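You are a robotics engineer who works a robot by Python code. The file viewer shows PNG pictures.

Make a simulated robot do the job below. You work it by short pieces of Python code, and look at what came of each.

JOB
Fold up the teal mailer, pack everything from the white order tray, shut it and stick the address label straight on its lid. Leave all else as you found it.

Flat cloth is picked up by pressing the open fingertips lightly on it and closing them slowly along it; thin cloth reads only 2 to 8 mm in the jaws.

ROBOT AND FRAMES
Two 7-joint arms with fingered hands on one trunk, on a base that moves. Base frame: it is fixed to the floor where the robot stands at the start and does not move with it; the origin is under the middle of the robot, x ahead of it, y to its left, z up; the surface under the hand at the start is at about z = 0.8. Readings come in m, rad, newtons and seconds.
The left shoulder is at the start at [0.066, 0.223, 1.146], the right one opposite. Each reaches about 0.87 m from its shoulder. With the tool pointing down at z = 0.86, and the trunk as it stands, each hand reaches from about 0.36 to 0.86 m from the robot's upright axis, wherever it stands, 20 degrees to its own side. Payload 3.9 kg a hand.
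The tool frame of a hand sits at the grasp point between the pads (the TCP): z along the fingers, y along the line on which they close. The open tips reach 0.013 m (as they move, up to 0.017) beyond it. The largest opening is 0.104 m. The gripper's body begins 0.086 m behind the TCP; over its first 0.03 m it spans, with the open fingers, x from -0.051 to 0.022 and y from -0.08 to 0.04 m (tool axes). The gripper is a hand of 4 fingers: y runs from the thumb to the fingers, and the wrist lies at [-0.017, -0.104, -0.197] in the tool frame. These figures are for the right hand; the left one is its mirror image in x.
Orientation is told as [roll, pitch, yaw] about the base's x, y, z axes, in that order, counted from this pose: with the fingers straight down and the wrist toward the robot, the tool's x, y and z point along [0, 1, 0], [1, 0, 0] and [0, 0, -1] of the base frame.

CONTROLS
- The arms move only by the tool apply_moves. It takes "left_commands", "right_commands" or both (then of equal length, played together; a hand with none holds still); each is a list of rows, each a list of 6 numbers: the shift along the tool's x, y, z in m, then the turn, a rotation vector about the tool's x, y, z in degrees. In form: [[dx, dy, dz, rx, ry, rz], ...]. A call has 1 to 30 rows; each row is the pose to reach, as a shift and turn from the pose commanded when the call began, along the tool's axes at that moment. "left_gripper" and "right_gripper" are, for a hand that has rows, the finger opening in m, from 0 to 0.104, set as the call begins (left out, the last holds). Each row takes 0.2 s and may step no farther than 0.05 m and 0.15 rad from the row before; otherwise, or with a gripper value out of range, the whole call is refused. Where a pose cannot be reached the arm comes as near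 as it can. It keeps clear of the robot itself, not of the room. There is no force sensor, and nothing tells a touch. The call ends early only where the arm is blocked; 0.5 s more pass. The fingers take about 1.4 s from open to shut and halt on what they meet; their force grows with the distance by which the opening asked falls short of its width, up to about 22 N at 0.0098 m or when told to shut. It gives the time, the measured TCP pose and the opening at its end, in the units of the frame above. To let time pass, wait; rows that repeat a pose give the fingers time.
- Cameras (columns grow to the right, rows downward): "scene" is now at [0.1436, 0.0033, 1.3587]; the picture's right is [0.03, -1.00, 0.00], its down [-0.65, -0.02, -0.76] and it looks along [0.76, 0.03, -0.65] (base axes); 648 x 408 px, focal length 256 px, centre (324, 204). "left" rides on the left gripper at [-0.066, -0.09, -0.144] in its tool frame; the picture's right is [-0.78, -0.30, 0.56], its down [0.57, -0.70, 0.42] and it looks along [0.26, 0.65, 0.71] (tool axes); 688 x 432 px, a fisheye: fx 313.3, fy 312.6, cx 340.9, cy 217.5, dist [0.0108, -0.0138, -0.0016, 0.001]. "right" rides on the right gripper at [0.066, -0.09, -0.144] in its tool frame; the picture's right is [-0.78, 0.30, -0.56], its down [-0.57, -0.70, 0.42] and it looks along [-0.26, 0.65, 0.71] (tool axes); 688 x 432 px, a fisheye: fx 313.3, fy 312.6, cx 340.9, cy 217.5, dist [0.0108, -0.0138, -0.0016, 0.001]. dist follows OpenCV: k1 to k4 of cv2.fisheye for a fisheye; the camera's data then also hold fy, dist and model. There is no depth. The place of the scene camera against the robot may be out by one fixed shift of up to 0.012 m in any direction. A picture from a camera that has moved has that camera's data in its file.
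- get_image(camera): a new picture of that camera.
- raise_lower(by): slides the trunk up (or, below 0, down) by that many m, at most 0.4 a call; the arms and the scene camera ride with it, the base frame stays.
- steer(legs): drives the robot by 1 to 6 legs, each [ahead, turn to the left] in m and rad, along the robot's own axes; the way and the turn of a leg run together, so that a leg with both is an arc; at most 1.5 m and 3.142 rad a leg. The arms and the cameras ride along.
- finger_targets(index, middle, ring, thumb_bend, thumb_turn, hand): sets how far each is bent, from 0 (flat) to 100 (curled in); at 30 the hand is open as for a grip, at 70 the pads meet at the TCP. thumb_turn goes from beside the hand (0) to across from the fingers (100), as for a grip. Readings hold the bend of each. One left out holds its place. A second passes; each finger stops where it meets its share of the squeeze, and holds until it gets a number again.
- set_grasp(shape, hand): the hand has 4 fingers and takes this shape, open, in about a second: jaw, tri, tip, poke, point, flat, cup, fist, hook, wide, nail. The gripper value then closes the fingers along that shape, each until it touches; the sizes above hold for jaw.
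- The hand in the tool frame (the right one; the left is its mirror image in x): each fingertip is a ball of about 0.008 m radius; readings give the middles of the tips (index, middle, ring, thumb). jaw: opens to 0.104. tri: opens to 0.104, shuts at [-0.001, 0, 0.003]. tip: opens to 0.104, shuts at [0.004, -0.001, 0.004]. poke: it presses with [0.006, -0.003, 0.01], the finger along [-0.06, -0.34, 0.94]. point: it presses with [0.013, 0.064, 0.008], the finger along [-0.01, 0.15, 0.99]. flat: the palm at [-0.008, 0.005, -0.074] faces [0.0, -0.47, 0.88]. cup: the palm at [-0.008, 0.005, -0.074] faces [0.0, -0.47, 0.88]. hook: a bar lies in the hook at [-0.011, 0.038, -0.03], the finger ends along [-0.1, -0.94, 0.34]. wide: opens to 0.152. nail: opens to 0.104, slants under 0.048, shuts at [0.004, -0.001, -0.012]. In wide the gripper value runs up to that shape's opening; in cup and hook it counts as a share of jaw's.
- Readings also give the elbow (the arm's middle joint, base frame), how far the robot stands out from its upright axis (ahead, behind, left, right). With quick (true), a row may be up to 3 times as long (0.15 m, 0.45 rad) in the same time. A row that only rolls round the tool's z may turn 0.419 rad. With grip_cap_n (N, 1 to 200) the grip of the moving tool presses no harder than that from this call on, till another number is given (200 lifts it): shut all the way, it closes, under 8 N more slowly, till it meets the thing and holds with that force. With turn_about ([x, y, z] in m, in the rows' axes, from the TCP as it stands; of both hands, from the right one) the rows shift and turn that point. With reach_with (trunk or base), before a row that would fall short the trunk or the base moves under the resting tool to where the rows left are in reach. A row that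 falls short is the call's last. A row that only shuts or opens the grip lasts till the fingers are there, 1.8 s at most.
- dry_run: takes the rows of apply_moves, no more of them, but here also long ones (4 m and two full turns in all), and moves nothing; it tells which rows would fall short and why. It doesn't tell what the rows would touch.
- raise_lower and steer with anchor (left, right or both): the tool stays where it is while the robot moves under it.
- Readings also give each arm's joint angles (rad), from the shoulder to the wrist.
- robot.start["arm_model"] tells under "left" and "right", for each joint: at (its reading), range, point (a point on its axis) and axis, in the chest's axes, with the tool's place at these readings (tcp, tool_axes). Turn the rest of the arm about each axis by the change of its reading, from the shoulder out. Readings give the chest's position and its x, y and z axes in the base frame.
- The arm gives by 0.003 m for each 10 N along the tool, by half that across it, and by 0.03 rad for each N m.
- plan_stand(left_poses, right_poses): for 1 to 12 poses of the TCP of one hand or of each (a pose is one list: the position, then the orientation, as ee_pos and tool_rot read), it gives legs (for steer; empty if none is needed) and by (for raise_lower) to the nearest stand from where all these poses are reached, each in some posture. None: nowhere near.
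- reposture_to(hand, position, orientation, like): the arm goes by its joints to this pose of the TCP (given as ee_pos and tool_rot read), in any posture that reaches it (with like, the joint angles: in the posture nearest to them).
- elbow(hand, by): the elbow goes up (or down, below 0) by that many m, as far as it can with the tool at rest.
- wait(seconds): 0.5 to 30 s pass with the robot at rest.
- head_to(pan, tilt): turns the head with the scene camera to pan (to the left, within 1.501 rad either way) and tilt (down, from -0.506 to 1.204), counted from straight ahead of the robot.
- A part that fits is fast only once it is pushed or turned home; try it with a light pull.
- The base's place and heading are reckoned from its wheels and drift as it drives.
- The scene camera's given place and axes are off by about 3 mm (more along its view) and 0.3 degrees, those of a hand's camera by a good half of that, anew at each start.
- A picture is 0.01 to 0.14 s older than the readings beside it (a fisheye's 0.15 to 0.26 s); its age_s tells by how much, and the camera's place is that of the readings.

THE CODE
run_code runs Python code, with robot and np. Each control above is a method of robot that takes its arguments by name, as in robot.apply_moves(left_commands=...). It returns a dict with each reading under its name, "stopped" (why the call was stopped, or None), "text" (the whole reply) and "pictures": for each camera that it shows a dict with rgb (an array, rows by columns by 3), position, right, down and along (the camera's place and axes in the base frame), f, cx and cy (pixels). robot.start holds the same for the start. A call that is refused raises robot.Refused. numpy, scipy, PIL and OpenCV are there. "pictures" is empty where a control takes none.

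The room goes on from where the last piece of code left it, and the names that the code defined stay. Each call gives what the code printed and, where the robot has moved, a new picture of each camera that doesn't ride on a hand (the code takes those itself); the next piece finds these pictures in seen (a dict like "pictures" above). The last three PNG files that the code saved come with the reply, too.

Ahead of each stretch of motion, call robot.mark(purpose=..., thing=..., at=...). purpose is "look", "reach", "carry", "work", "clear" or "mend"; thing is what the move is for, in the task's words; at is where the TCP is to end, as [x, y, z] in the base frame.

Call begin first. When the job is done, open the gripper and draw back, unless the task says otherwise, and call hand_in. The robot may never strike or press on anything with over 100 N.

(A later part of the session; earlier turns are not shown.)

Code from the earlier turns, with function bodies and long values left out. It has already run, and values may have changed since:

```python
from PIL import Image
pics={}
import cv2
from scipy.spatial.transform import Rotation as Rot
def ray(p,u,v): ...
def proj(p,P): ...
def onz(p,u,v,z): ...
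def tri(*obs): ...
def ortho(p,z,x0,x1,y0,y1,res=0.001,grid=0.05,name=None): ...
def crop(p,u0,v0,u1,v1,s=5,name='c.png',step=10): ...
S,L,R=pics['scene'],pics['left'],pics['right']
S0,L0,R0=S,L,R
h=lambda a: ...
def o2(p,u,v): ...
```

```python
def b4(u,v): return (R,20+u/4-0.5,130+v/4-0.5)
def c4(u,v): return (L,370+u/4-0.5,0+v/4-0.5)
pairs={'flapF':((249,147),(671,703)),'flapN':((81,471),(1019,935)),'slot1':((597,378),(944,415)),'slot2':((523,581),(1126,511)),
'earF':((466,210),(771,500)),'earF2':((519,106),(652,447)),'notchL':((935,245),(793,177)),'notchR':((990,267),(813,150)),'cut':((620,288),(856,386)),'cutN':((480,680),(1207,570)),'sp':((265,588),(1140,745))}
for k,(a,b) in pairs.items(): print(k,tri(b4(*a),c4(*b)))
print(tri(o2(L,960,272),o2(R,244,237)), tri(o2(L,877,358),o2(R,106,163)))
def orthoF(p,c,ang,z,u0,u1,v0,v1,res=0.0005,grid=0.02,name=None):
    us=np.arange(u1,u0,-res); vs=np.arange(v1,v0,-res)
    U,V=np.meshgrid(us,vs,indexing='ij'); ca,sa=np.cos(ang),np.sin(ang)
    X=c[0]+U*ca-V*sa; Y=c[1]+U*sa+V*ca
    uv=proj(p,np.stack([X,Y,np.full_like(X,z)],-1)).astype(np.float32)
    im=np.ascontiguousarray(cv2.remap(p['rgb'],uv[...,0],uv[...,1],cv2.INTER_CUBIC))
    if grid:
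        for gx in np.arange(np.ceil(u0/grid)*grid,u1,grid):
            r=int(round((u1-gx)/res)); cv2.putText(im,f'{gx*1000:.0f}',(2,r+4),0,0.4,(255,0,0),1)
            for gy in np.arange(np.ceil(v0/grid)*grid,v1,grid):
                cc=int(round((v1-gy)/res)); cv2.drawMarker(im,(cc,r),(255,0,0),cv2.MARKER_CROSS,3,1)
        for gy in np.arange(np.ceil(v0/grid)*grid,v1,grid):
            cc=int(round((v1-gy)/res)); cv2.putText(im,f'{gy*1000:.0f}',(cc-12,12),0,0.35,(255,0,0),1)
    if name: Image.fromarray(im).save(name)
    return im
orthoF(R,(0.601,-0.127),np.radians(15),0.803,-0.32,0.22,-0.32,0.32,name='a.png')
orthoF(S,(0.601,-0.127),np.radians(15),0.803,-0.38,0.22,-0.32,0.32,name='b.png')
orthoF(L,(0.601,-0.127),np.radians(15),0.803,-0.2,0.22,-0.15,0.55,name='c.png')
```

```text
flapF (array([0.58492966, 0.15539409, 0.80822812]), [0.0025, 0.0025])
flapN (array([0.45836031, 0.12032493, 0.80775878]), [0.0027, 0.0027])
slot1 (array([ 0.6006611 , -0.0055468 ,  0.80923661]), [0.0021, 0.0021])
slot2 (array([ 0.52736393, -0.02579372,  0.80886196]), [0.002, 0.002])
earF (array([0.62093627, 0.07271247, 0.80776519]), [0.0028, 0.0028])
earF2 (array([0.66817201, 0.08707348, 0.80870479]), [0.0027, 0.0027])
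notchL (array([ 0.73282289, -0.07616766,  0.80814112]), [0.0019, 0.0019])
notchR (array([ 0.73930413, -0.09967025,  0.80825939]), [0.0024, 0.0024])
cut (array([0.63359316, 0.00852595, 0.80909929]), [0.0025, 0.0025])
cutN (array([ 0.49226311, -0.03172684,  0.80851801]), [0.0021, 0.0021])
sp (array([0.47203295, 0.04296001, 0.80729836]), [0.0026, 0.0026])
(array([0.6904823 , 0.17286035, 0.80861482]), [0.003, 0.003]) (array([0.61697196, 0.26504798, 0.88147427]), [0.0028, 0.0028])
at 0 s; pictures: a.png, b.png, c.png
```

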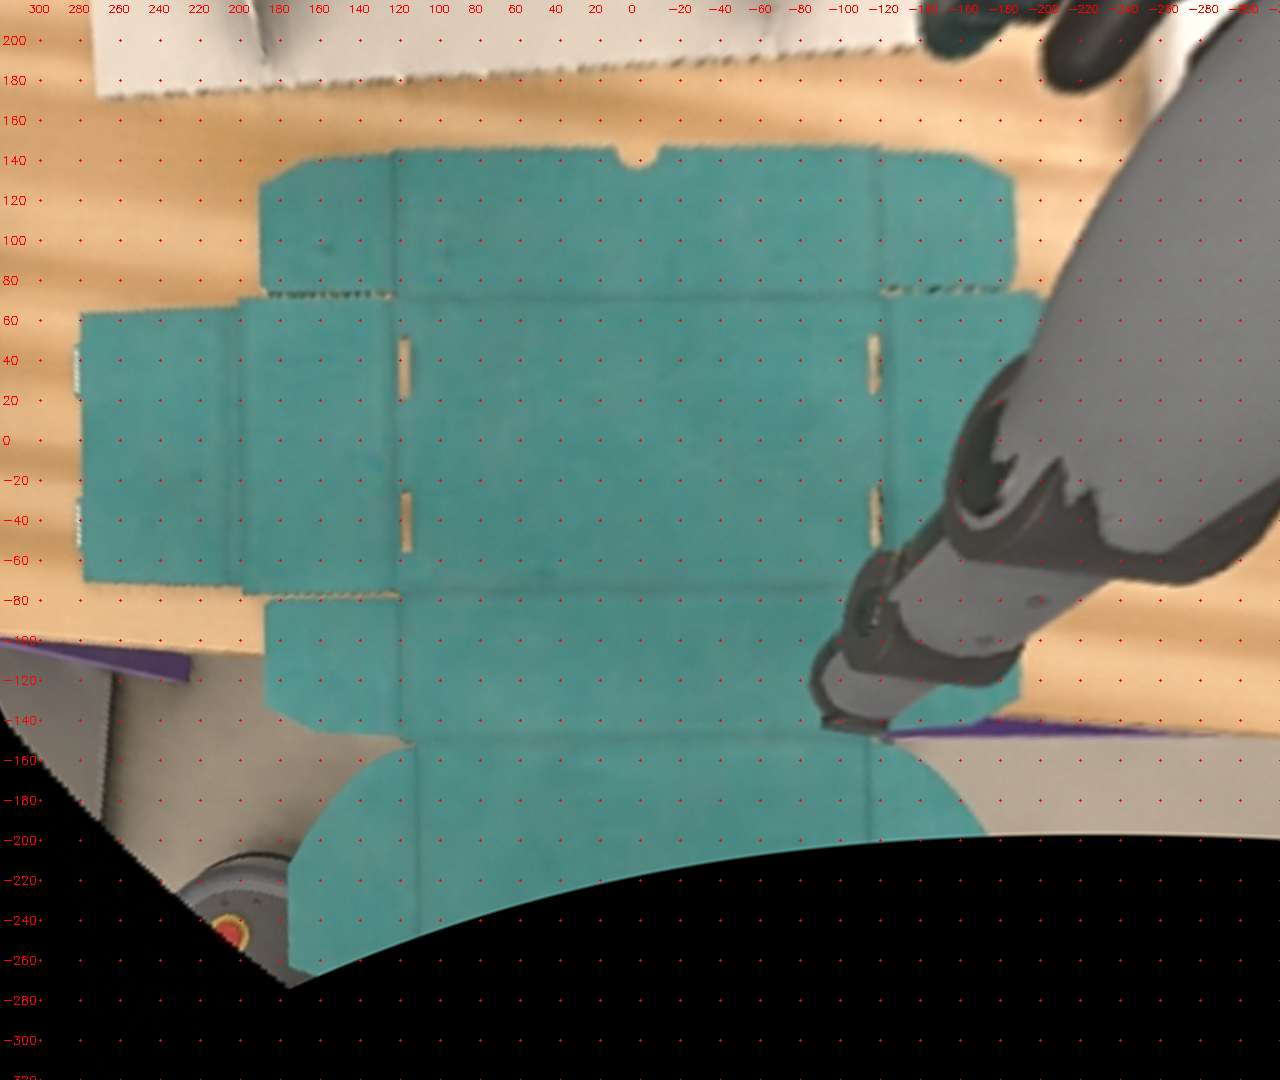

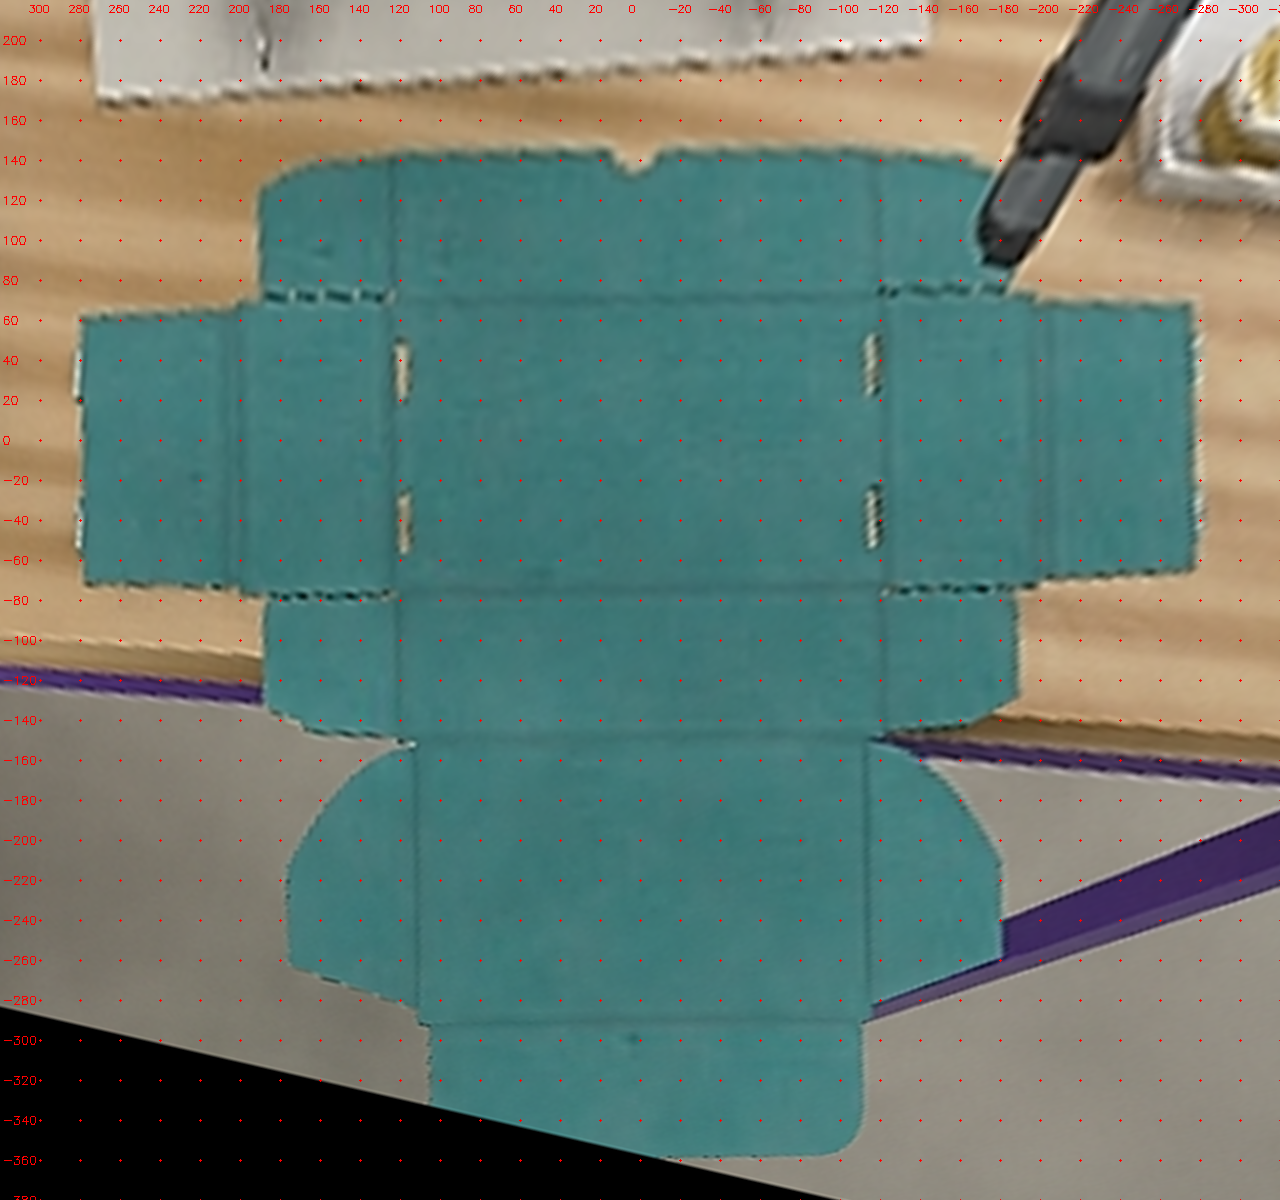

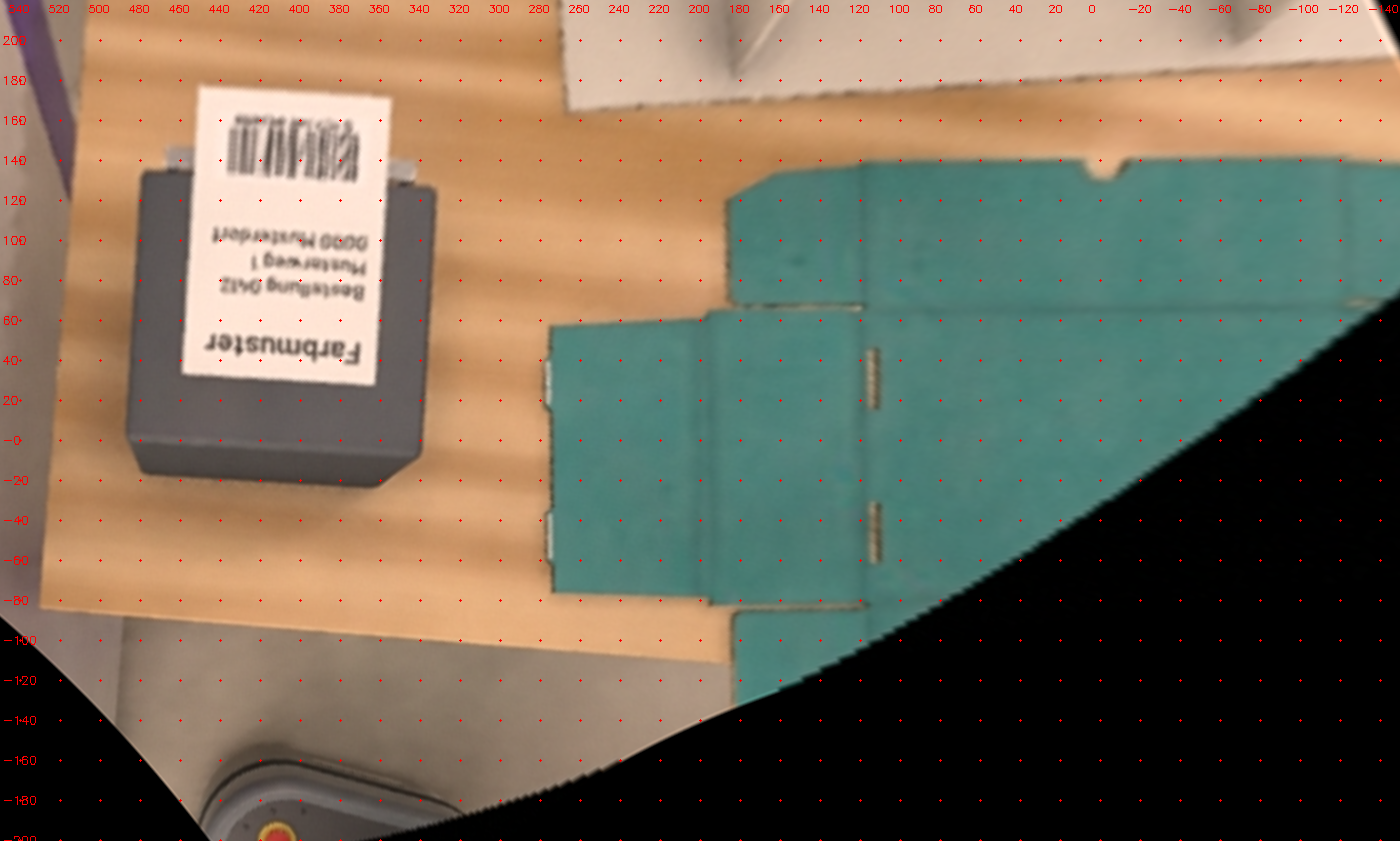

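```python
R0m=np.array([[0,1,0],[1,0,0],[0,0,-1.]]).T
def rpy2R(r): return Rot.from_euler('xyz',r).as_matrix()@R0m
def R2rpy(M): return Rot.from_matrix(M@R0m.T).as_euler('xyz')
rad=np.radians
def Rz(a): return Rot.from_euler('z',a,degrees=True).as_matrix()
def Ry(a): return Rot.from_euler('y',a,degrees=True).as_matrix()
def Rx(a): return Rot.from_euler('x',a,degrees=True).as_matrix()
BOX={'c':np.array([0.600,-0.127]),'a':15.4,'z':0.803}
def Bp(u,v,w):  # mm in box frame -> base
    return np.array([*BOX['c'],BOX['z']])+Rz(BOX['a'])@np.array([u,v,w])/1000
def toB(P): return (np.asarray(P)-np.array([*BOX['c'],BOX['z']]))@Rz(BOX['a'])*1000
def Bo(yaw=0,pitch=0,roll=0): # orientation in box frame; pitch>0: fingers tip toward the wrist side
    return Rz(BOX['a']+yaw)@Ry(pitch)@Rx(roll)@R0m
last=robot.start
CMD={h:(np.array(last[h+'_ee_pos']),rpy2R([0,0,0])) for h in('left','right')}
def meas(h): return np.array(last[h+'_ee_pos']),rpy2R(last[h+'_tool_rot'])
def tips(h):
    p,M=meas(h); return p+np.array(last[h+'_fingertips'])@M.T
def sync(h): CMD[h]=meas(h)
def interp(a,b,t):
    rv=Rot.from_matrix(a[1].T@b[1]).as_rotvec()
    return a[0]+(b[0]-a[0])*t, a[1]@Rot.from_rotvec(rv*t).as_matrix()
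def dist(a,b): return np.linalg.norm(a[0]-b[0]),np.linalg.norm(Rot.from_matrix(a[1].T@b[1]).as_rotvec())
def path(start,wps,step=0.04,astep=0.13):
    out=[];cur=start
    for w in wps:
        st=w[2] if len(w)>2 else step
        d,a=dist(cur,w); n=max(1,int(np.ceil(max(d/st,a/astep)-1e-6)))
        out+=[interp(cur,w,(i+1)/n) for i in range(n)]; cur=w[:2]
    return out
def rows(h,poses):
    p0,M0=CMD[h]
    return [[*map(float,M0.T@(p-p0)),*map(float,np.degrees(Rot.from_matrix(M0.T@M).as_rotvec()))] for p,M in poses]
def pad(a,b):
    if a and b:
        n=max(len(a),len(b)); a=a+[a[-1]]*(n-len(a)); b=b+[b[-1]]*(n-len(b))
    return a,b
def report(hs=('left','right')):
    for h in hs:
        p,M=meas(h); e=(p-CMD[h][0])*1000; ea=np.degrees(Rot.from_matrix(M@CMD[h][1].T).as_rotvec())
        print(h,'tcpB',toB(p).round(1),'errB',(e@Rz(BOX['a'])).round(1),'aerr',ea.round(1),'gap',last[h+'_finger_gap'],last[h+'_shape'],'bend',last[h+'_bend'])
        print('   tipsB',toB(tips(h)).round(1).tolist(),'q',last[h+'_joint angles'])
def upd(r):
    global last
    last=r
    if r.get('stopped'): print('STOPPED:',r['stopped'])
    return r
def go(left=None,right=None,lg=None,rg=None,quiet=False,**kw):
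    left,right=pad(left,right)
    n=len(left or right); i=0
    while i<n:
        a={}
        l=left[i:i+30] if left else None; r_=right[i:i+30] if right else None
        if l: a['left_commands']=rows('left',l)
        if r_: a['right_commands']=rows('right',r_)
        if i==0:
            if lg is not None: a['left_gripper']=lg
            if rg is not None: a['right_gripper']=rg
        r=upd(robot.apply_moves(**a,**kw))
        if l: CMD['left']=l[-1]
        if r_: CMD['right']=r_[-1]
        if r.get('stopped'):
            print(r['text']); break
        i+=30
    if not quiet: report([h for h,x in(('left',left),('right',right)) if x])
    return r
def dry(left=None,right=None):
    left,right=pad(left,right); a={}
    if left: a['left_commands']=rows('left',left[:30])
    if right: a['right_commands']=rows('right',right[:30])
    r=robot.dry_run(**a); print(r['text']); return r
HIST=[]
def snap(*cams,save=True,s=2):
    global S,L,R
    for c in cams:
        r=robot.get_image(camera=c); p=r['pictures'][c]
        if c=='scene': S=p
        elif c=='left': L=p
        else: R=p
        HIST.append((c,p,dict(last)))
        if save:
            im=Image.fromarray(p['rgb']); im.resize((im.width*s,im.height*s),Image.LANCZOS).save(f'{c}.png')
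# arm model
AM=robot.start['arm_model']
def fk(h,q):
    m=AM[h]; M=np.eye(3); t=np.zeros(3); pts=[]; axs=[]
    for i in range(7):
        a=np.array(m['axis'][i]); a/=np.linalg.norm(a); p=np.array(m['point'][i])
        pts.append(M@p+t); axs.append(M@a)
        Ri=Rot.from_rotvec(a*(q[i]-m['at'][i])).as_matrix()
        t=M@(p-Ri@p)+t; M=M@Ri
    return M@np.array(m['tcp'])+t, M@np.array(m['tool_axes']).T, np.array(pts), np.array(axs)
def chest(): return np.array(last['chest position']),np.array(last['chest axes']).T
def ik(h,pose,q0,ch=None,it=60,center=0.0):
    cp,cM=ch or chest(); P=cM.T@(pose[0]-cp); Q=cM.T@pose[1]
    q=np.array(q0,float); rg=np.array(AM[h]['range'])
    for _ in range(it):
        p,M,pts,axs=fk(h,q)
        e=np.r_[P-p,0.3*Rot.from_matrix(Q@M.T).as_rotvec()]
        if np.linalg.norm(e)<2e-4: break
        J=np.r_[np.cross(axs,p-pts).T,0.3*axs.T]
        dq=J.T@np.linalg.solve(J@J.T+1e-4*np.eye(6),e)
        dq*=min(1,0.3/np.abs(dq).max()); q=np.clip(q+dq,rg[:,0],rg[:,1])
    return q,np.linalg.norm(e),cM@pts[3]+cp
def simpath(h,poses,q0=None,ch=None,every=3):
    q=np.array(last[h+'_joint angles'] if q0 is None else q0); rg=np.array(AM[h]['range'])
    for i,ps in enumerate(poses):
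        q,e,el=ik(h,ps,q,ch)
        if i%every==0 or i==len(poses)-1 or e>1e-3: print(i,q.round(2),'err %.4f'%e,'elbow',el.round(2),'margin %.2f'%np.min(np.minimum(q-rg[:,0],rg[:,1]-q)))
    return q
lp=path(CMD['left'],[(Bp(-25,75,60),Bo(-90))]); rp=path(CMD['right'],[(Bp(135,-100,50),Bo(0,5))])
dry(lp,rp); simpath('left',lp); simpath('right',rp)
for nm,ob in dict(TL=[(S,258,137)],TR=[(S,405,118.5),o2(R,877,203)]).items():
    if len(ob)>1: print(nm,toB(tri(*ob)[0]))
    else: print(nm,toB(onz(*ob[0],1.087)))
for P in [(0.78723413, 0.12019014, 1.00928081),(0.88023871, -0.11789044,  1.00106933),(0.72742176, 0.09932566, 0.81020445),(0.80750701, -0.1360229 ,  0.80895005)]: print(toB(P))
```

```text
right hand would fall short: row 9, 10, 11, 12 (row 9: joint 7 at its end (1 is at the shoulder); short by 0.033 m and 0.035 rad; another posture of the arm reaches the last pose; with reach_with the robot looks for a place from which the rows are in reach)
left fingertips at the last pose, as now bent (base frame): [[0.56, -0.122, 0.859], [0.582, -0.117, 0.858], [0.606, -0.111, 0.862], [0.54, -0.004, 0.861]]
right fingertips at the last pose, as now bent (base frame): [[0.81, -0.159, 0.845], [0.817, -0.181, 0.844], [0.823, -0.204, 0.848], [0.699, -0.202, 0.857]]
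0 [-0.08  1.57  0.17  2.34  1.23 -1.12  0.72] err 0.0002 elbow [0.09 0.51 1.15] margin 0.17
3 [ 0.46  1.45 -0.45  2.35  1.16 -1.06  0.61] err 0.0001 elbow [0.16 0.5  1.13] margin 0.16
6 [ 0.69  1.12 -0.73  2.22  1.09 -1.11  0.38] err 0.0000 elbow [0.24 0.46 1.07] margin 0.30
9 [ 0.87  0.82 -0.91  1.97  1.14 -1.08  0.1 ] err 0.0000 elbow [0.3  0.38 1.04] margin 0.55
11 [ 0.98  0.61 -1.    1.73  1.24 -1.05 -0.15] err 0.0000 elbow [0.33 0.32 1.04] margin 0.79
0 [ 0.96  1.11 -0.48  1.93 -2.06  1.6  -2.37] err 0.0000 elbow [ 0.27 -0.44  1.12] margin 0.41
3 [ 0.92  0.99 -0.58  1.63 -2.13  1.38 -2.62] err 0.0000 elbow [ 0.29 -0.42  1.09] margin 0.38
6 [ 0.97  0.8  -0.65  1.18 -2.13  1.17 -2.95] err 0.0000 elbow [ 0.32 -0.37  1.07] margin 0.05
7 [ 1.12  0.8  -0.94  0.96 -1.9   0.99 -3.  ] err 0.0111 elbow [ 0.34 -0.36  1.1 ] margin 0.00
8 [ 1.24  0.71 -1.19  0.69 -1.61  0.86 -3.  ] err 0.0669 elbow [ 0.35 -0.33  1.11] margin 0.00
TL [165.60326279 267.85151299 284.        ]
TR [ 189.77448274 -117.18380614  281.24870999]
[246.15441811 188.59370932 206.28081   ]
[272.59595179 -65.63661887 198.06933   ]
[182.94889677 184.3619008    7.20445   ]
[197.66046839 -63.80369235   5.95005   ]
at 0 s; pictures: scene
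```

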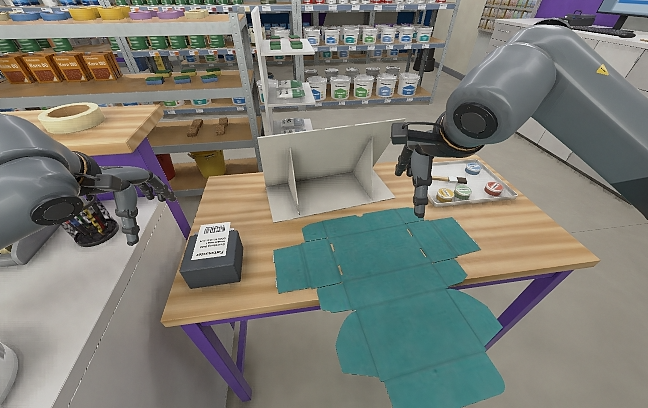

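```python
tgt=(Bp(20,-130,170),Bo(0,5))
qr=np.array(last['right_joint angles'])
for q0 in ([0.9,0.9,-0.6,1.7,1.1,-1.3,0.5],[0.7,1.1,-0.4,1.7,1.1,-1.3,0.5]):
    q,e,el=ik('right',tgt,q0); print(q.round(2),e,el.round(2))
    simpath('right',path(tgt,[(Bp(135,-100,10),Bo(0,5)),(Bp(30,-100,70),Bo(0,5)),(Bp(0,-265,10),Bo(90,-5)),(Bp(0,-115,25),Bo(90))]),q0=q,every=6)
cp,cM=chest()
for t in np.linspace(0,1,9):
    p,M,pts,_=fk('right',qr+(q-qr)*t); print(t,(p+cp).round(3),toB(p+cp).round(0),(pts[5]+cp).round(2))
qlike=q
print(tgt[0],R2rpy(tgt[1]))
```

```text
[ 0.83  1.03 -0.59  1.74  1.08 -1.34  0.44] 7.256930385636808e-05 [ 0.27 -0.43  1.08]
0 [ 0.85  0.95 -0.65  1.64  1.03 -1.28  0.42] err 0.0000 elbow [ 0.28 -0.42  1.07] margin 0.73
6 [ 0.85  0.76 -0.79  1.41  0.89 -1.1   0.41] err 0.0000 elbow [ 0.3  -0.37  1.03] margin 0.91
12 [ 0.74  0.98 -0.64  1.49  1.39 -1.08 -0.31] err 0.0000 elbow [ 0.26 -0.43  1.05] margin 0.93
18 [ 1.24  0.59 -0.53  0.17  1.57 -1.6  -1.75] err 0.0086 elbow [ 0.35 -0.34  1.09] margin 0.14
19 [ 1.23  0.6  -0.54  0.17  1.56 -1.68 -1.86] err 0.0270 elbow [ 0.34 -0.34  1.09] margin 0.14
20 [ 1.24  0.61 -0.57  0.17  1.56 -1.75 -1.97] err 0.0445 elbow [ 0.34 -0.34  1.09] margin 0.14
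21 [ 1.24  0.62 -0.6   0.17  1.55 -1.81 -2.08] err 0.0615 elbow [ 0.34 -0.35  1.09] margin 0.14
22 [ 1.25  0.57 -0.6   0.17  1.56 -1.77 -2.04] err 0.0356 elbow [ 0.35 -0.33  1.09] margin 0.14
23 [ 1.26  0.52 -0.61  0.17  1.57 -1.74 -1.99] err 0.0119 elbow [ 0.35 -0.32  1.09] margin 0.14
24 [ 1.36  0.4  -0.63  0.03  1.55 -1.7  -2.04] err 0.0265 elbow [ 0.38 -0.24  1.13] margin 0.00
25 [ 2.97  0.46 -0.    0.03  2.53 -2.01 -3.  ] err 1.4373 elbow [ 0.09 -0.17  1.47] margin 0.00
[ 0.82  1.   -0.55  1.74  1.06 -1.37  0.42] 0.00014584110051113567 [ 0.27 -0.43  1.07]
0 [ 0.83  0.92 -0.62  1.64  1.   -1.3   0.41] err 0.0000 elbow [ 0.28 -0.41  1.06] margin 0.70
6 [ 0.84  0.74 -0.75  1.4   0.87 -1.12  0.4 ] err 0.0000 elbow [ 0.3  -0.37  1.03] margin 0.89
12 [ 0.72  0.95 -0.6   1.48  1.36 -1.1  -0.32] err 0.0000 elbow [ 0.26 -0.42  1.04] margin 0.90
18 [ 1.24  0.59 -0.53  0.17  1.57 -1.6  -1.75] err 0.0086 elbow [ 0.35 -0.34  1.09] margin 0.14
19 [ 1.23  0.6  -0.54  0.17  1.56 -1.68 -1.86] err 0.0270 elbow [ 0.34 -0.34  1.09] margin 0.14
20 [ 1.24  0.61 -0.57  0.17  1.56 -1.75 -1.97] err 0.0445 elbow [ 0.34 -0.34  1.09] margin 0.14
21 [ 1.24  0.62 -0.6   0.17  1.55 -1.81 -2.08] err 0.0615 elbow [ 0.34 -0.35  1.09] margin 0.14
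22 [ 1.25  0.57 -0.6   0.17  1.56 -1.77 -2.04] err 0.0356 elbow [ 0.35 -0.33  1.09] margin 0.14
23 [ 1.26  0.52 -0.61  0.17  1.57 -1.74 -1.99] err 0.0119 elbow [ 0.35 -0.32  1.09] margin 0.14
24 [ 1.36  0.4  -0.63  0.03  1.55 -1.7  -2.04] err 0.0265 elbow [ 0.38 -0.24  1.13] margin 0.00
25 [ 2.97  0.46 -0.    0.03  2.53 -2.01 -3.  ] err 1.4373 elbow [ 0.09 -0.17  1.47] margin 0.00
0.0 [ 0.52  -0.147  1.074] [-83.   2. 271.] [ 0.42 -0.16  1.27]
0.125 [ 0.489 -0.035  1.119] [-82. 118. 316.] [ 0.42 -0.17  1.28]
0.25 [0.472 0.023 1.225] [-83. 179. 422.] [ 0.43 -0.19  1.29]
0.375 [0.507 0.005 1.34 ] [-54. 152. 537.] [ 0.44 -0.2   1.29]
0.5 [ 0.594 -0.073  1.397] [  9.  54. 594.] [ 0.47 -0.22  1.29]
0.625 [ 0.692 -0.167  1.357] [ 78. -63. 554.] [ 0.5  -0.25  1.28]
0.75 [ 0.749 -0.236  1.236] [ 115. -145.  433.] [ 0.53 -0.26  1.25]
0.875 [ 0.734 -0.26   1.088] [  94. -163.  285.] [ 0.55 -0.28  1.22]
1.0 [ 0.654 -0.247  0.973] [  20. -130.  170.] [ 0.57 -0.29  1.18]
[ 0.6538042  -0.24702128  0.973     ] [-2.77555756e-17  8.72664626e-02  2.68780705e-01]
at 0 s; pictures: none, as the robot has not moved
```

```python
print('estop',tri((R,47,402),o2(L,1252,812)))
robot.mark(purpose='look',thing='free floor on the way to the teal mailer',at=last['right_ee_pos'])
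upd(robot.head_to(pan=-1.4,tilt=0.75)); snap('scene')
```

```text
estop (array([0.15004128, 0.12226202, 0.27290029]), [0.0009, 0.0009])
at 2 s; pictures: scene, scene.png
```

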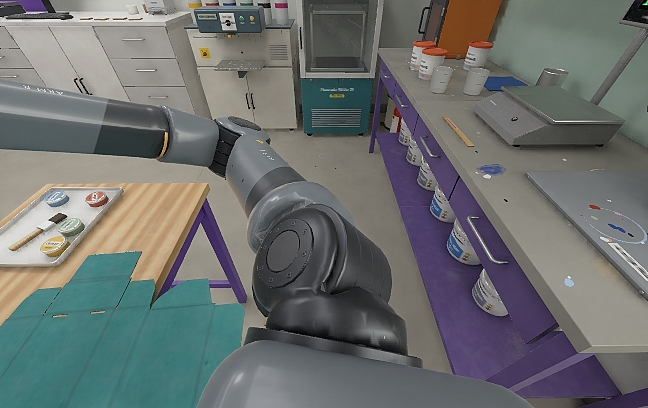

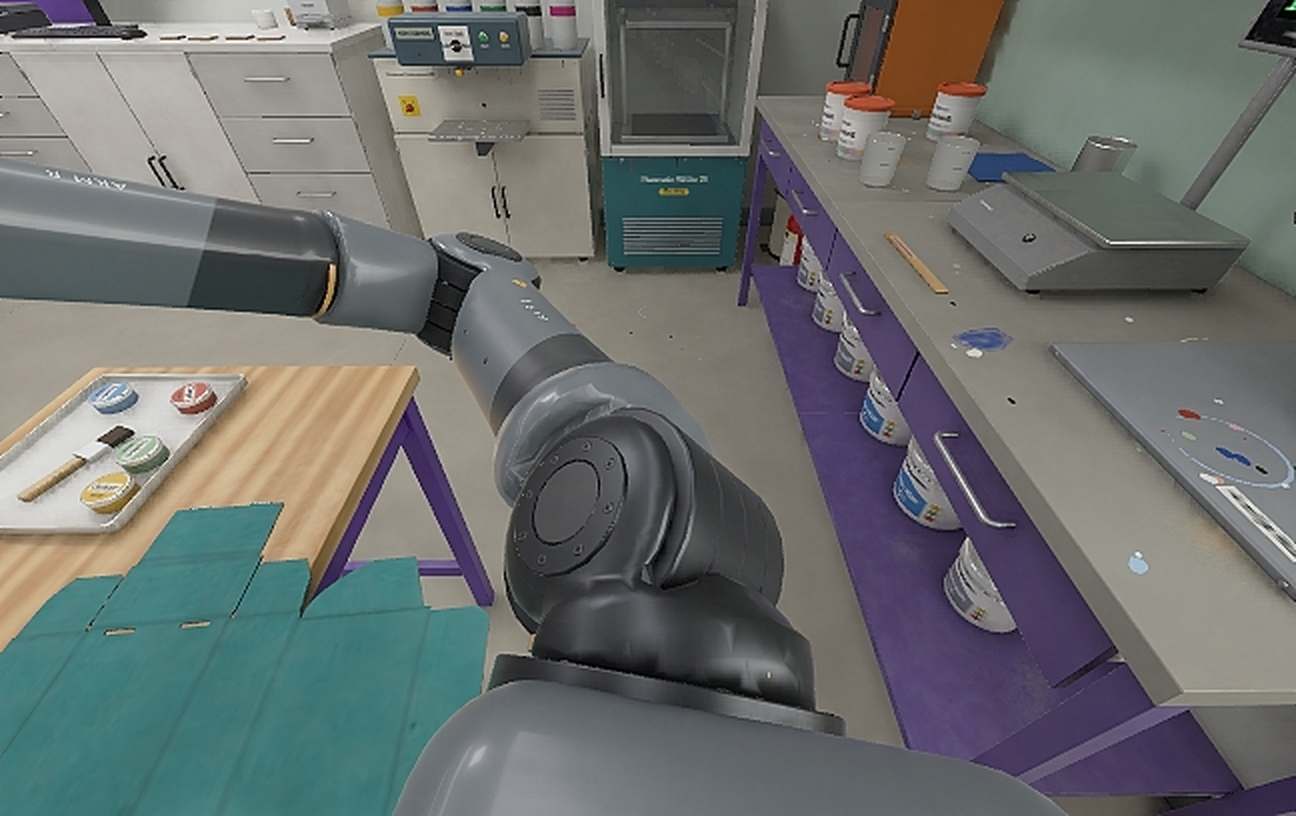

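```python
S1=S
print({k:v for k,v in S.items() if k!='rgb'})
for z in (0.85,0.92):
    print(z,[onz(*o2(S,u,v),z).round(2) for u,v in [(1180,692),(757,97),(900,320),(1020,290),(950,215),(1055,345),(878,185)]])
print('leg foot',onz(*o2(S,743,305),0), 'table leg',onz(*o2(S,485,605),0))
crop(S,0,170,140,280,s=9,name='a.png')
for nm,a,b in [('blue',(472,166),(57,196.5)),('red',(493.5,186),(97,196.5)),('green',(463,189.5),(71,224.5)),('yellow',(445,192.5),(54,243.5))]:
    X,e=tri((S0,*a),(S1,*b)); print(nm,X.round(3),e,onz(S0,*a,0.828).round(3),onz(S1,*b,0.828).round(3))
ortho(S1,0.803,0.2,1.2,-0.8,0.1,name='b.png')
```

```text
{'position': array([ 0.0659, -0.0903,  1.3554]), 'right': array([-9.852e-01, -1.713e-01,  1.000e-04]), 'down': array([-0.1168,  0.6712, -0.7321]), 'along': array([ 0.1253, -0.7213, -0.6812]), 'f': 256.5, 'cx': 324.0, 'cy': 204.0, 'age_s': 0.048}
0.85 [array([-0.38, -0.34,  0.85]), array([ 0.04, -2.58,  0.85]), array([-0.24, -0.93,  0.85]), array([-0.49, -1.08,  0.85]), array([-0.45, -1.43,  0.85]), array([-0.48, -0.89,  0.85]), array([-0.3 , -1.61,  0.85])]
0.92 [array([-0.32, -0.3 ,  0.92]), array([ 0.04, -2.23,  0.92]), array([-0.2 , -0.81,  0.92]), array([-0.41, -0.94,  0.92]), array([-0.37, -1.25,  0.92]), array([-0.41, -0.78,  0.92]), array([-0.25, -1.4 ,  0.92])]
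leg foot [-0.01697551 -2.34712556  0.        ] table leg [ 0.62200624 -0.66761836  0.        ]
blue [ 1.086 -0.588  0.772] [0.0001, 0.0001] [ 0.997 -0.532  0.828] [ 0.988 -0.54   0.828]
red [ 0.925 -0.596  0.789] [0.0002, 0.0002] [ 0.871 -0.555  0.828] [ 0.866 -0.561  0.828]
green [ 0.882 -0.465  0.801] [0.0006, 0.0006] [ 0.847 -0.442  0.828] [ 0.841 -0.446  0.828]
yellow [ 0.86  -0.394  0.804] [0.0004, 0.0004] [ 0.828 -0.376  0.828] [ 0.826 -0.381  0.828]
at 2 s; pictures: a.png, b.png
```

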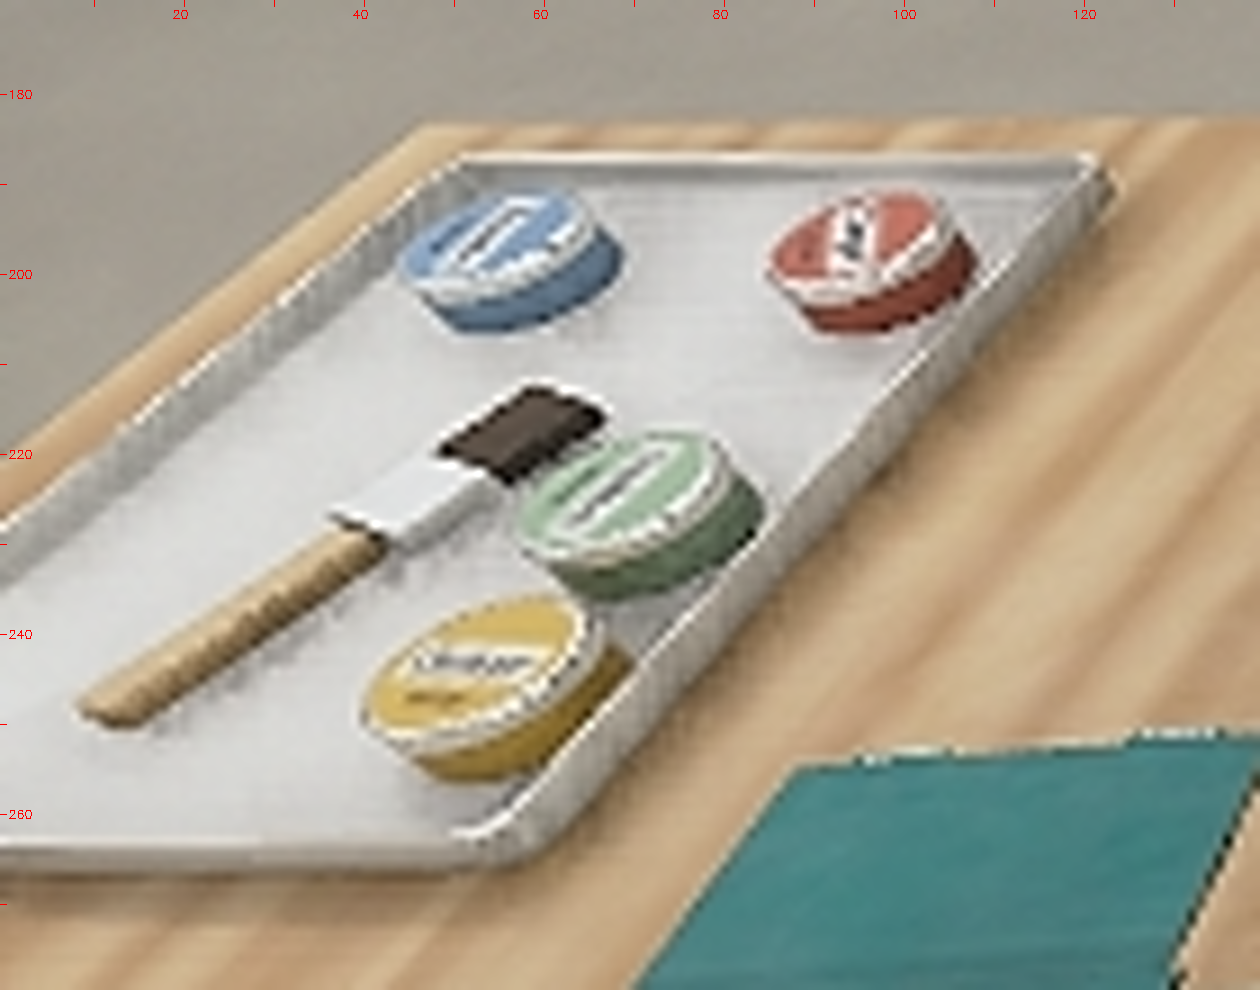

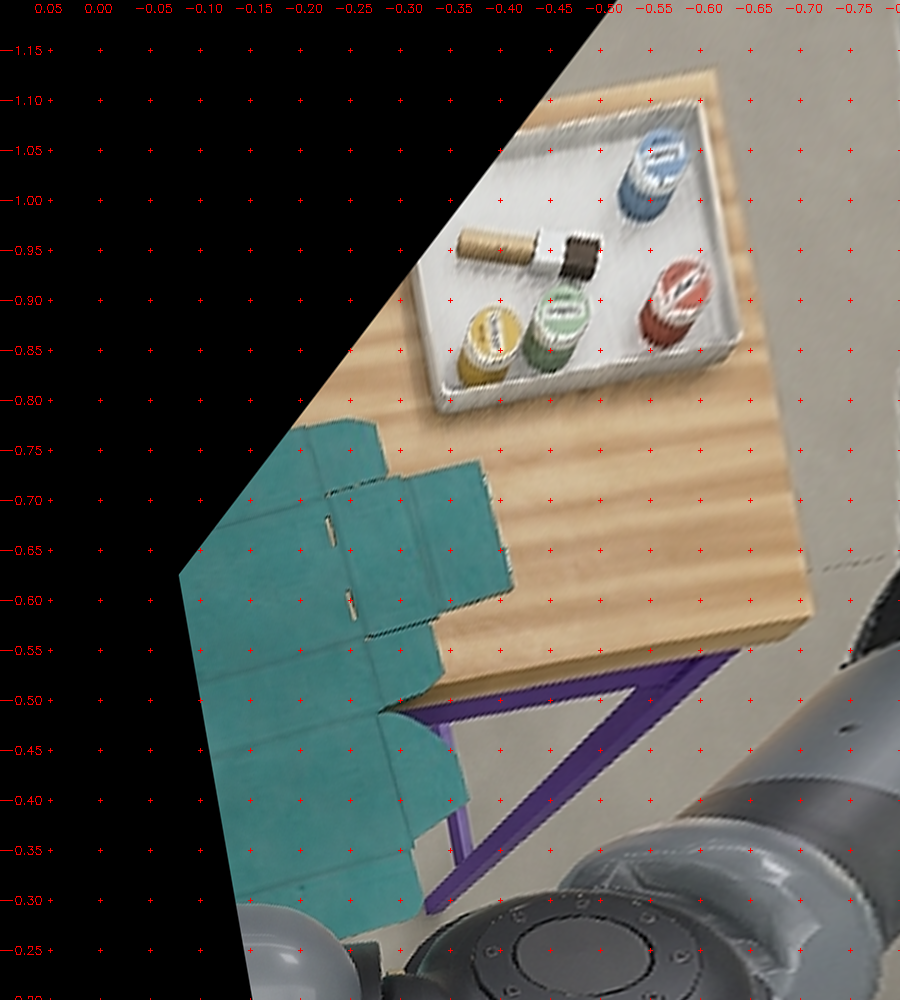

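```python
tgt=(np.array([0.55,-0.14,1.0]),rpy2R([0,rad(5),0]))
q,e,el=ik('right',tgt,qlike); print(q.round(2),e)
robot.mark(purpose='reach',thing='teal mailer',at=Bp(-30,-140,197).tolist())
upd(robot.reposture_to(hand='right',position=tgt[0].tolist(),orientation=[0,float(rad(5)),0],like=q.tolist())); CMD['right']=tgt
report(['right'])
lt=(np.array([0.54,0.14,0.99]),rpy2R([0,0,rad(-85)]))
go(left=path(CMD['left'],[lt]),lg=0.05)
upd(robot.head_to(pan=0,tilt=0.9)); snap('scene')
print(last['robot x, y, heading'],last['stands out'],last['left_elbow'],last['right_elbow'],last['chest position'])
```

```text
[ 0.82  0.95 -0.63  2.19  0.87 -1.7   1.08] 2.4029374074014303e-06
right tcpB [-52.2   1.1 196.9] errB [-0.5  0.4 -0.1] aerr [ 0.2 -0.2 -0.1] gap 0.1039 jaw bend [30.0, 30.0, 30.0, 30.0, 98.0]
   tipsB [[7.5, -2.4, 188.8], [2.4, -25.6, 187.4], [-3.8, -48.3, 191.2], [-110.5, 16.9, 201.2]] q [0.817, 0.951, -0.623, 2.192, 0.869, -1.698, 1.086]
STOPPED: stopped in row 8 (left hand): the arm was blocked; the commanded pose is now the measured one
time: 9.5
left_ee_pos: [0.5167, 0.2457, 1.0011]
left_tool_rot: [0.003, 0.004, -0.734]
left_finger_gap: 0.0494
left_shape: jaw
left_bend: [51.0, 51.0, 51.0, 52.0, 100.0]
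left_fingertips: [[-0.0103, 0.0322, 0.004], [0.0113, 0.0317, 0.0042], [0.0322, 0.0331, 0.0009], [0.0006, -0.0343, 0.0031]]
left_joint angles: [0.445, 1.527, -0.25, 2.215, 1.621, -1.077, 0.068]
left_elbow: [0.1516, 0.5029, 1.1408]
right_ee_pos: [0.5498, -0.1401, 1.0]
right_tool_rot: [0.002, 0.09, 0.001]
right_finger_gap: 0.1039
right_shape: jaw
right_bend: [30.0, 30.0, 30.0, 30.0, 98.0]
right_fingertips: [[0.0125, 0.0589, 0.0032], [-0.0112, 0.0603, 0.0044], [-0.0347, 0.0601, 0.0005], [-0.0003, -0.0606, 0.0008]]
right_joint angles: [0.833, 0.948, -0.618, 2.183, 0.885, -1.712, 1.082]
right_elbow: [0.2802, -0.4168, 1.0577]
left joints allow a turn about the tool's z of: [3.142, -2.618]
trunk travel left (down, up): [-0.593, 0.347]
robot x, y, heading: [0.0004, -0.0017, -0.002]
stands out: [0.631, 0.235, 0.573, 0.493]
chest position: [0.0009, -0.0002, 1.1404]
chest axes: [[1.0, -0.0003, -0.0004], [0.0003, 1.0, 0.0002], [0.0004, -0.0002, 1.0]]
head pan, tilt: [-1.398, 0.749]
stopped in row 8 (left hand): the arm was blocked; the commanded pose is now the measured one
left tcpB [ 18.7 381.4 198.1] errB [  5.6 108.1  11.1] aerr [ 0.3 -0.1 42.9] gap 0.0494 jaw bend [51.0, 51.0, 51.0, 52.0, 100.0]
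   tipsB [[27.3, 348.8, 193.9], [45.2, 360.8, 193.8], [63.6, 370.9, 197.2], [0.7, 410.7, 195.1]] q [0.445, 1.527, -0.25, 2.215, 1.621, -1.077, 0.068]
[0.0004, -0.0017, -0.002] [0.631, 0.235, 0.573, 0.493] [0.1516, 0.5029, 1.1408] [0.2802, -0.4168, 1.0577] [0.0006, 0.0001, 1.1407]
at 11 s; pictures: scene, scene.png
```

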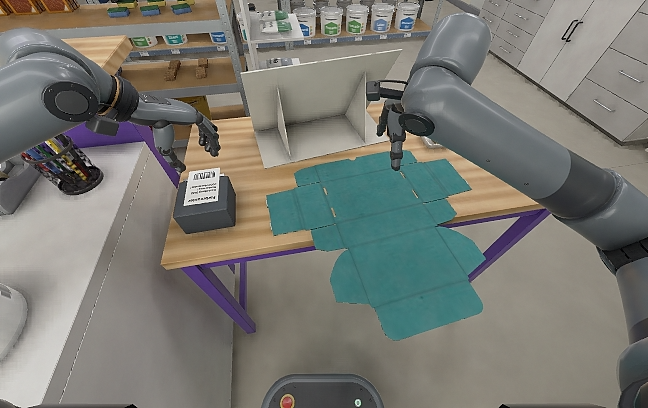

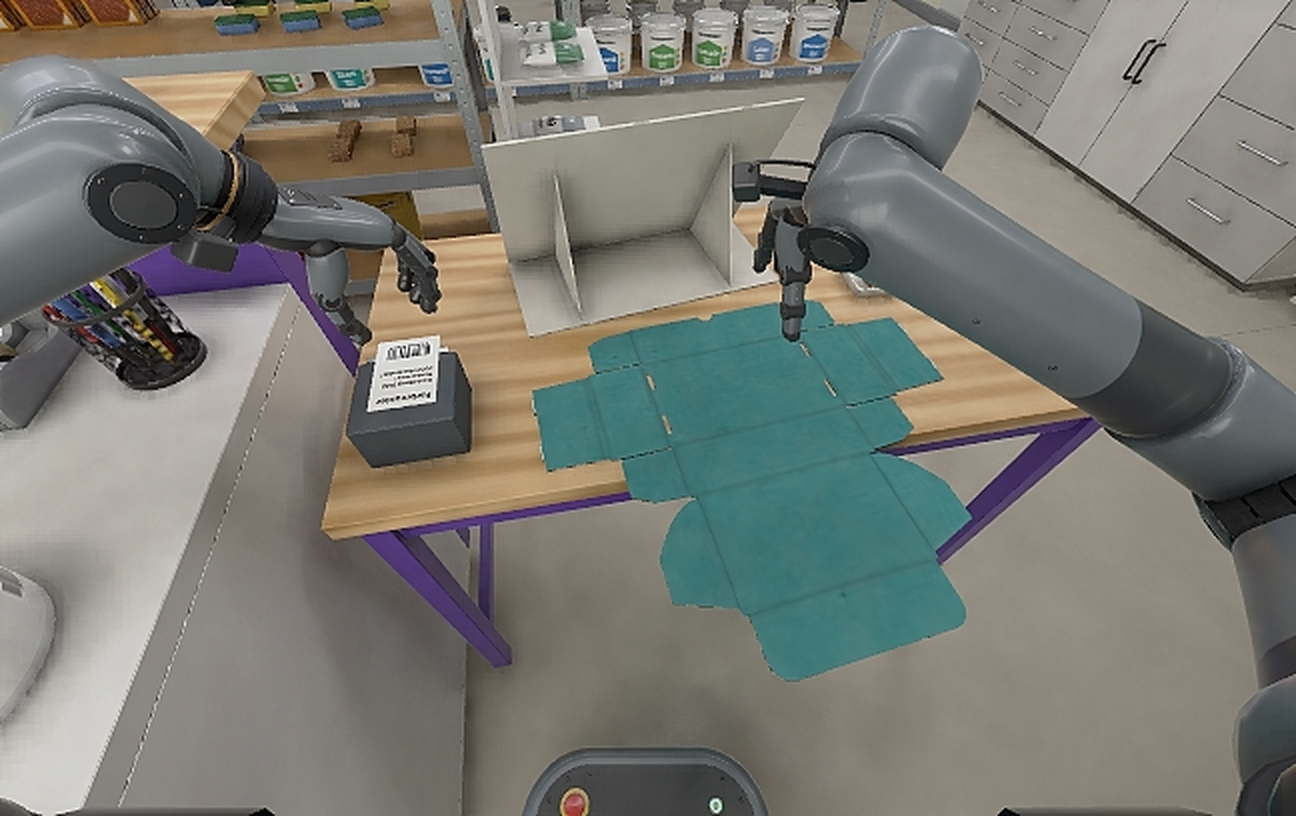

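```python
sync('left'); S2=S
snap('left')
print('shelf near corner top',tri(o2(S0,262,290),o2(L0,302,318)))
print('shelf far corner top',tri(o2(S0,320,210),o2(L0,326,186),o2(S2,254,72)))
print('shelf near corner bottom',tri(o2(S0,262,306),o2(L0,352,345)))
cp,cM=chest()
q=last['left_joint angles']; p,M,pts,axs=fk('left',q); print((pts+cp).round(3),p+cp)
lp=path(CMD['left'],[lt]); dry(left=lp); simpath('left',lp,every=1)
crop(S,0,20,240,200,s=5,name='a.png')
```

```text
shelf near corner top (array([0.60160529, 0.41508248, 1.10976493]), [0.0032, 0.0032])
shelf far corner top (array([0.8231528 , 0.46763484, 1.10884841]), [0.0007, 0.0003, 0.001])
shelf near corner bottom (array([0.59966926, 0.41722383, 1.09039524]), [0.002, 0.002])
[[0.07  0.154 1.141]
 [0.079 0.222 1.143]
 [0.092 0.308 1.141]
 [0.151 0.504 1.144]
 [0.247 0.448 1.162]
 [0.451 0.328 1.199]
 [0.475 0.306 1.155]] [0.51687884 0.24598109 1.00197609]
every row is in reach
left fingertips at the last pose, as now bent (base frame): [[0.533, 0.108, 0.986], [0.554, 0.11, 0.986], [0.575, 0.111, 0.99], [0.537, 0.175, 0.988]]
0 [ 0.53  1.44 -0.31  2.18  1.65 -1.13 -0.05] err 0.0000 elbow [0.17 0.5  1.13] margin 0.34
1 [ 0.61  1.36 -0.36  2.13  1.68 -1.19 -0.16] err 0.0000 elbow [0.19 0.49 1.11] margin 0.38
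2 [ 0.68  1.29 -0.41  2.08  1.71 -1.24 -0.27] err 0.0000 elbow [0.21 0.48 1.1 ] margin 0.43
3 [ 0.74  1.21 -0.45  2.03  1.74 -1.3  -0.37] err 0.0000 elbow [0.23 0.47 1.1 ] margin 0.49
4 [ 0.8   1.14 -0.49  1.97  1.76 -1.35 -0.48] err 0.0000 elbow [0.25 0.45 1.09] margin 0.55
5 [ 0.86  1.06 -0.53  1.9   1.79 -1.41 -0.58] err 0.0000 elbow [0.27 0.44 1.09] margin 0.60
at 11 s; pictures: scene, left.png, a.png
```

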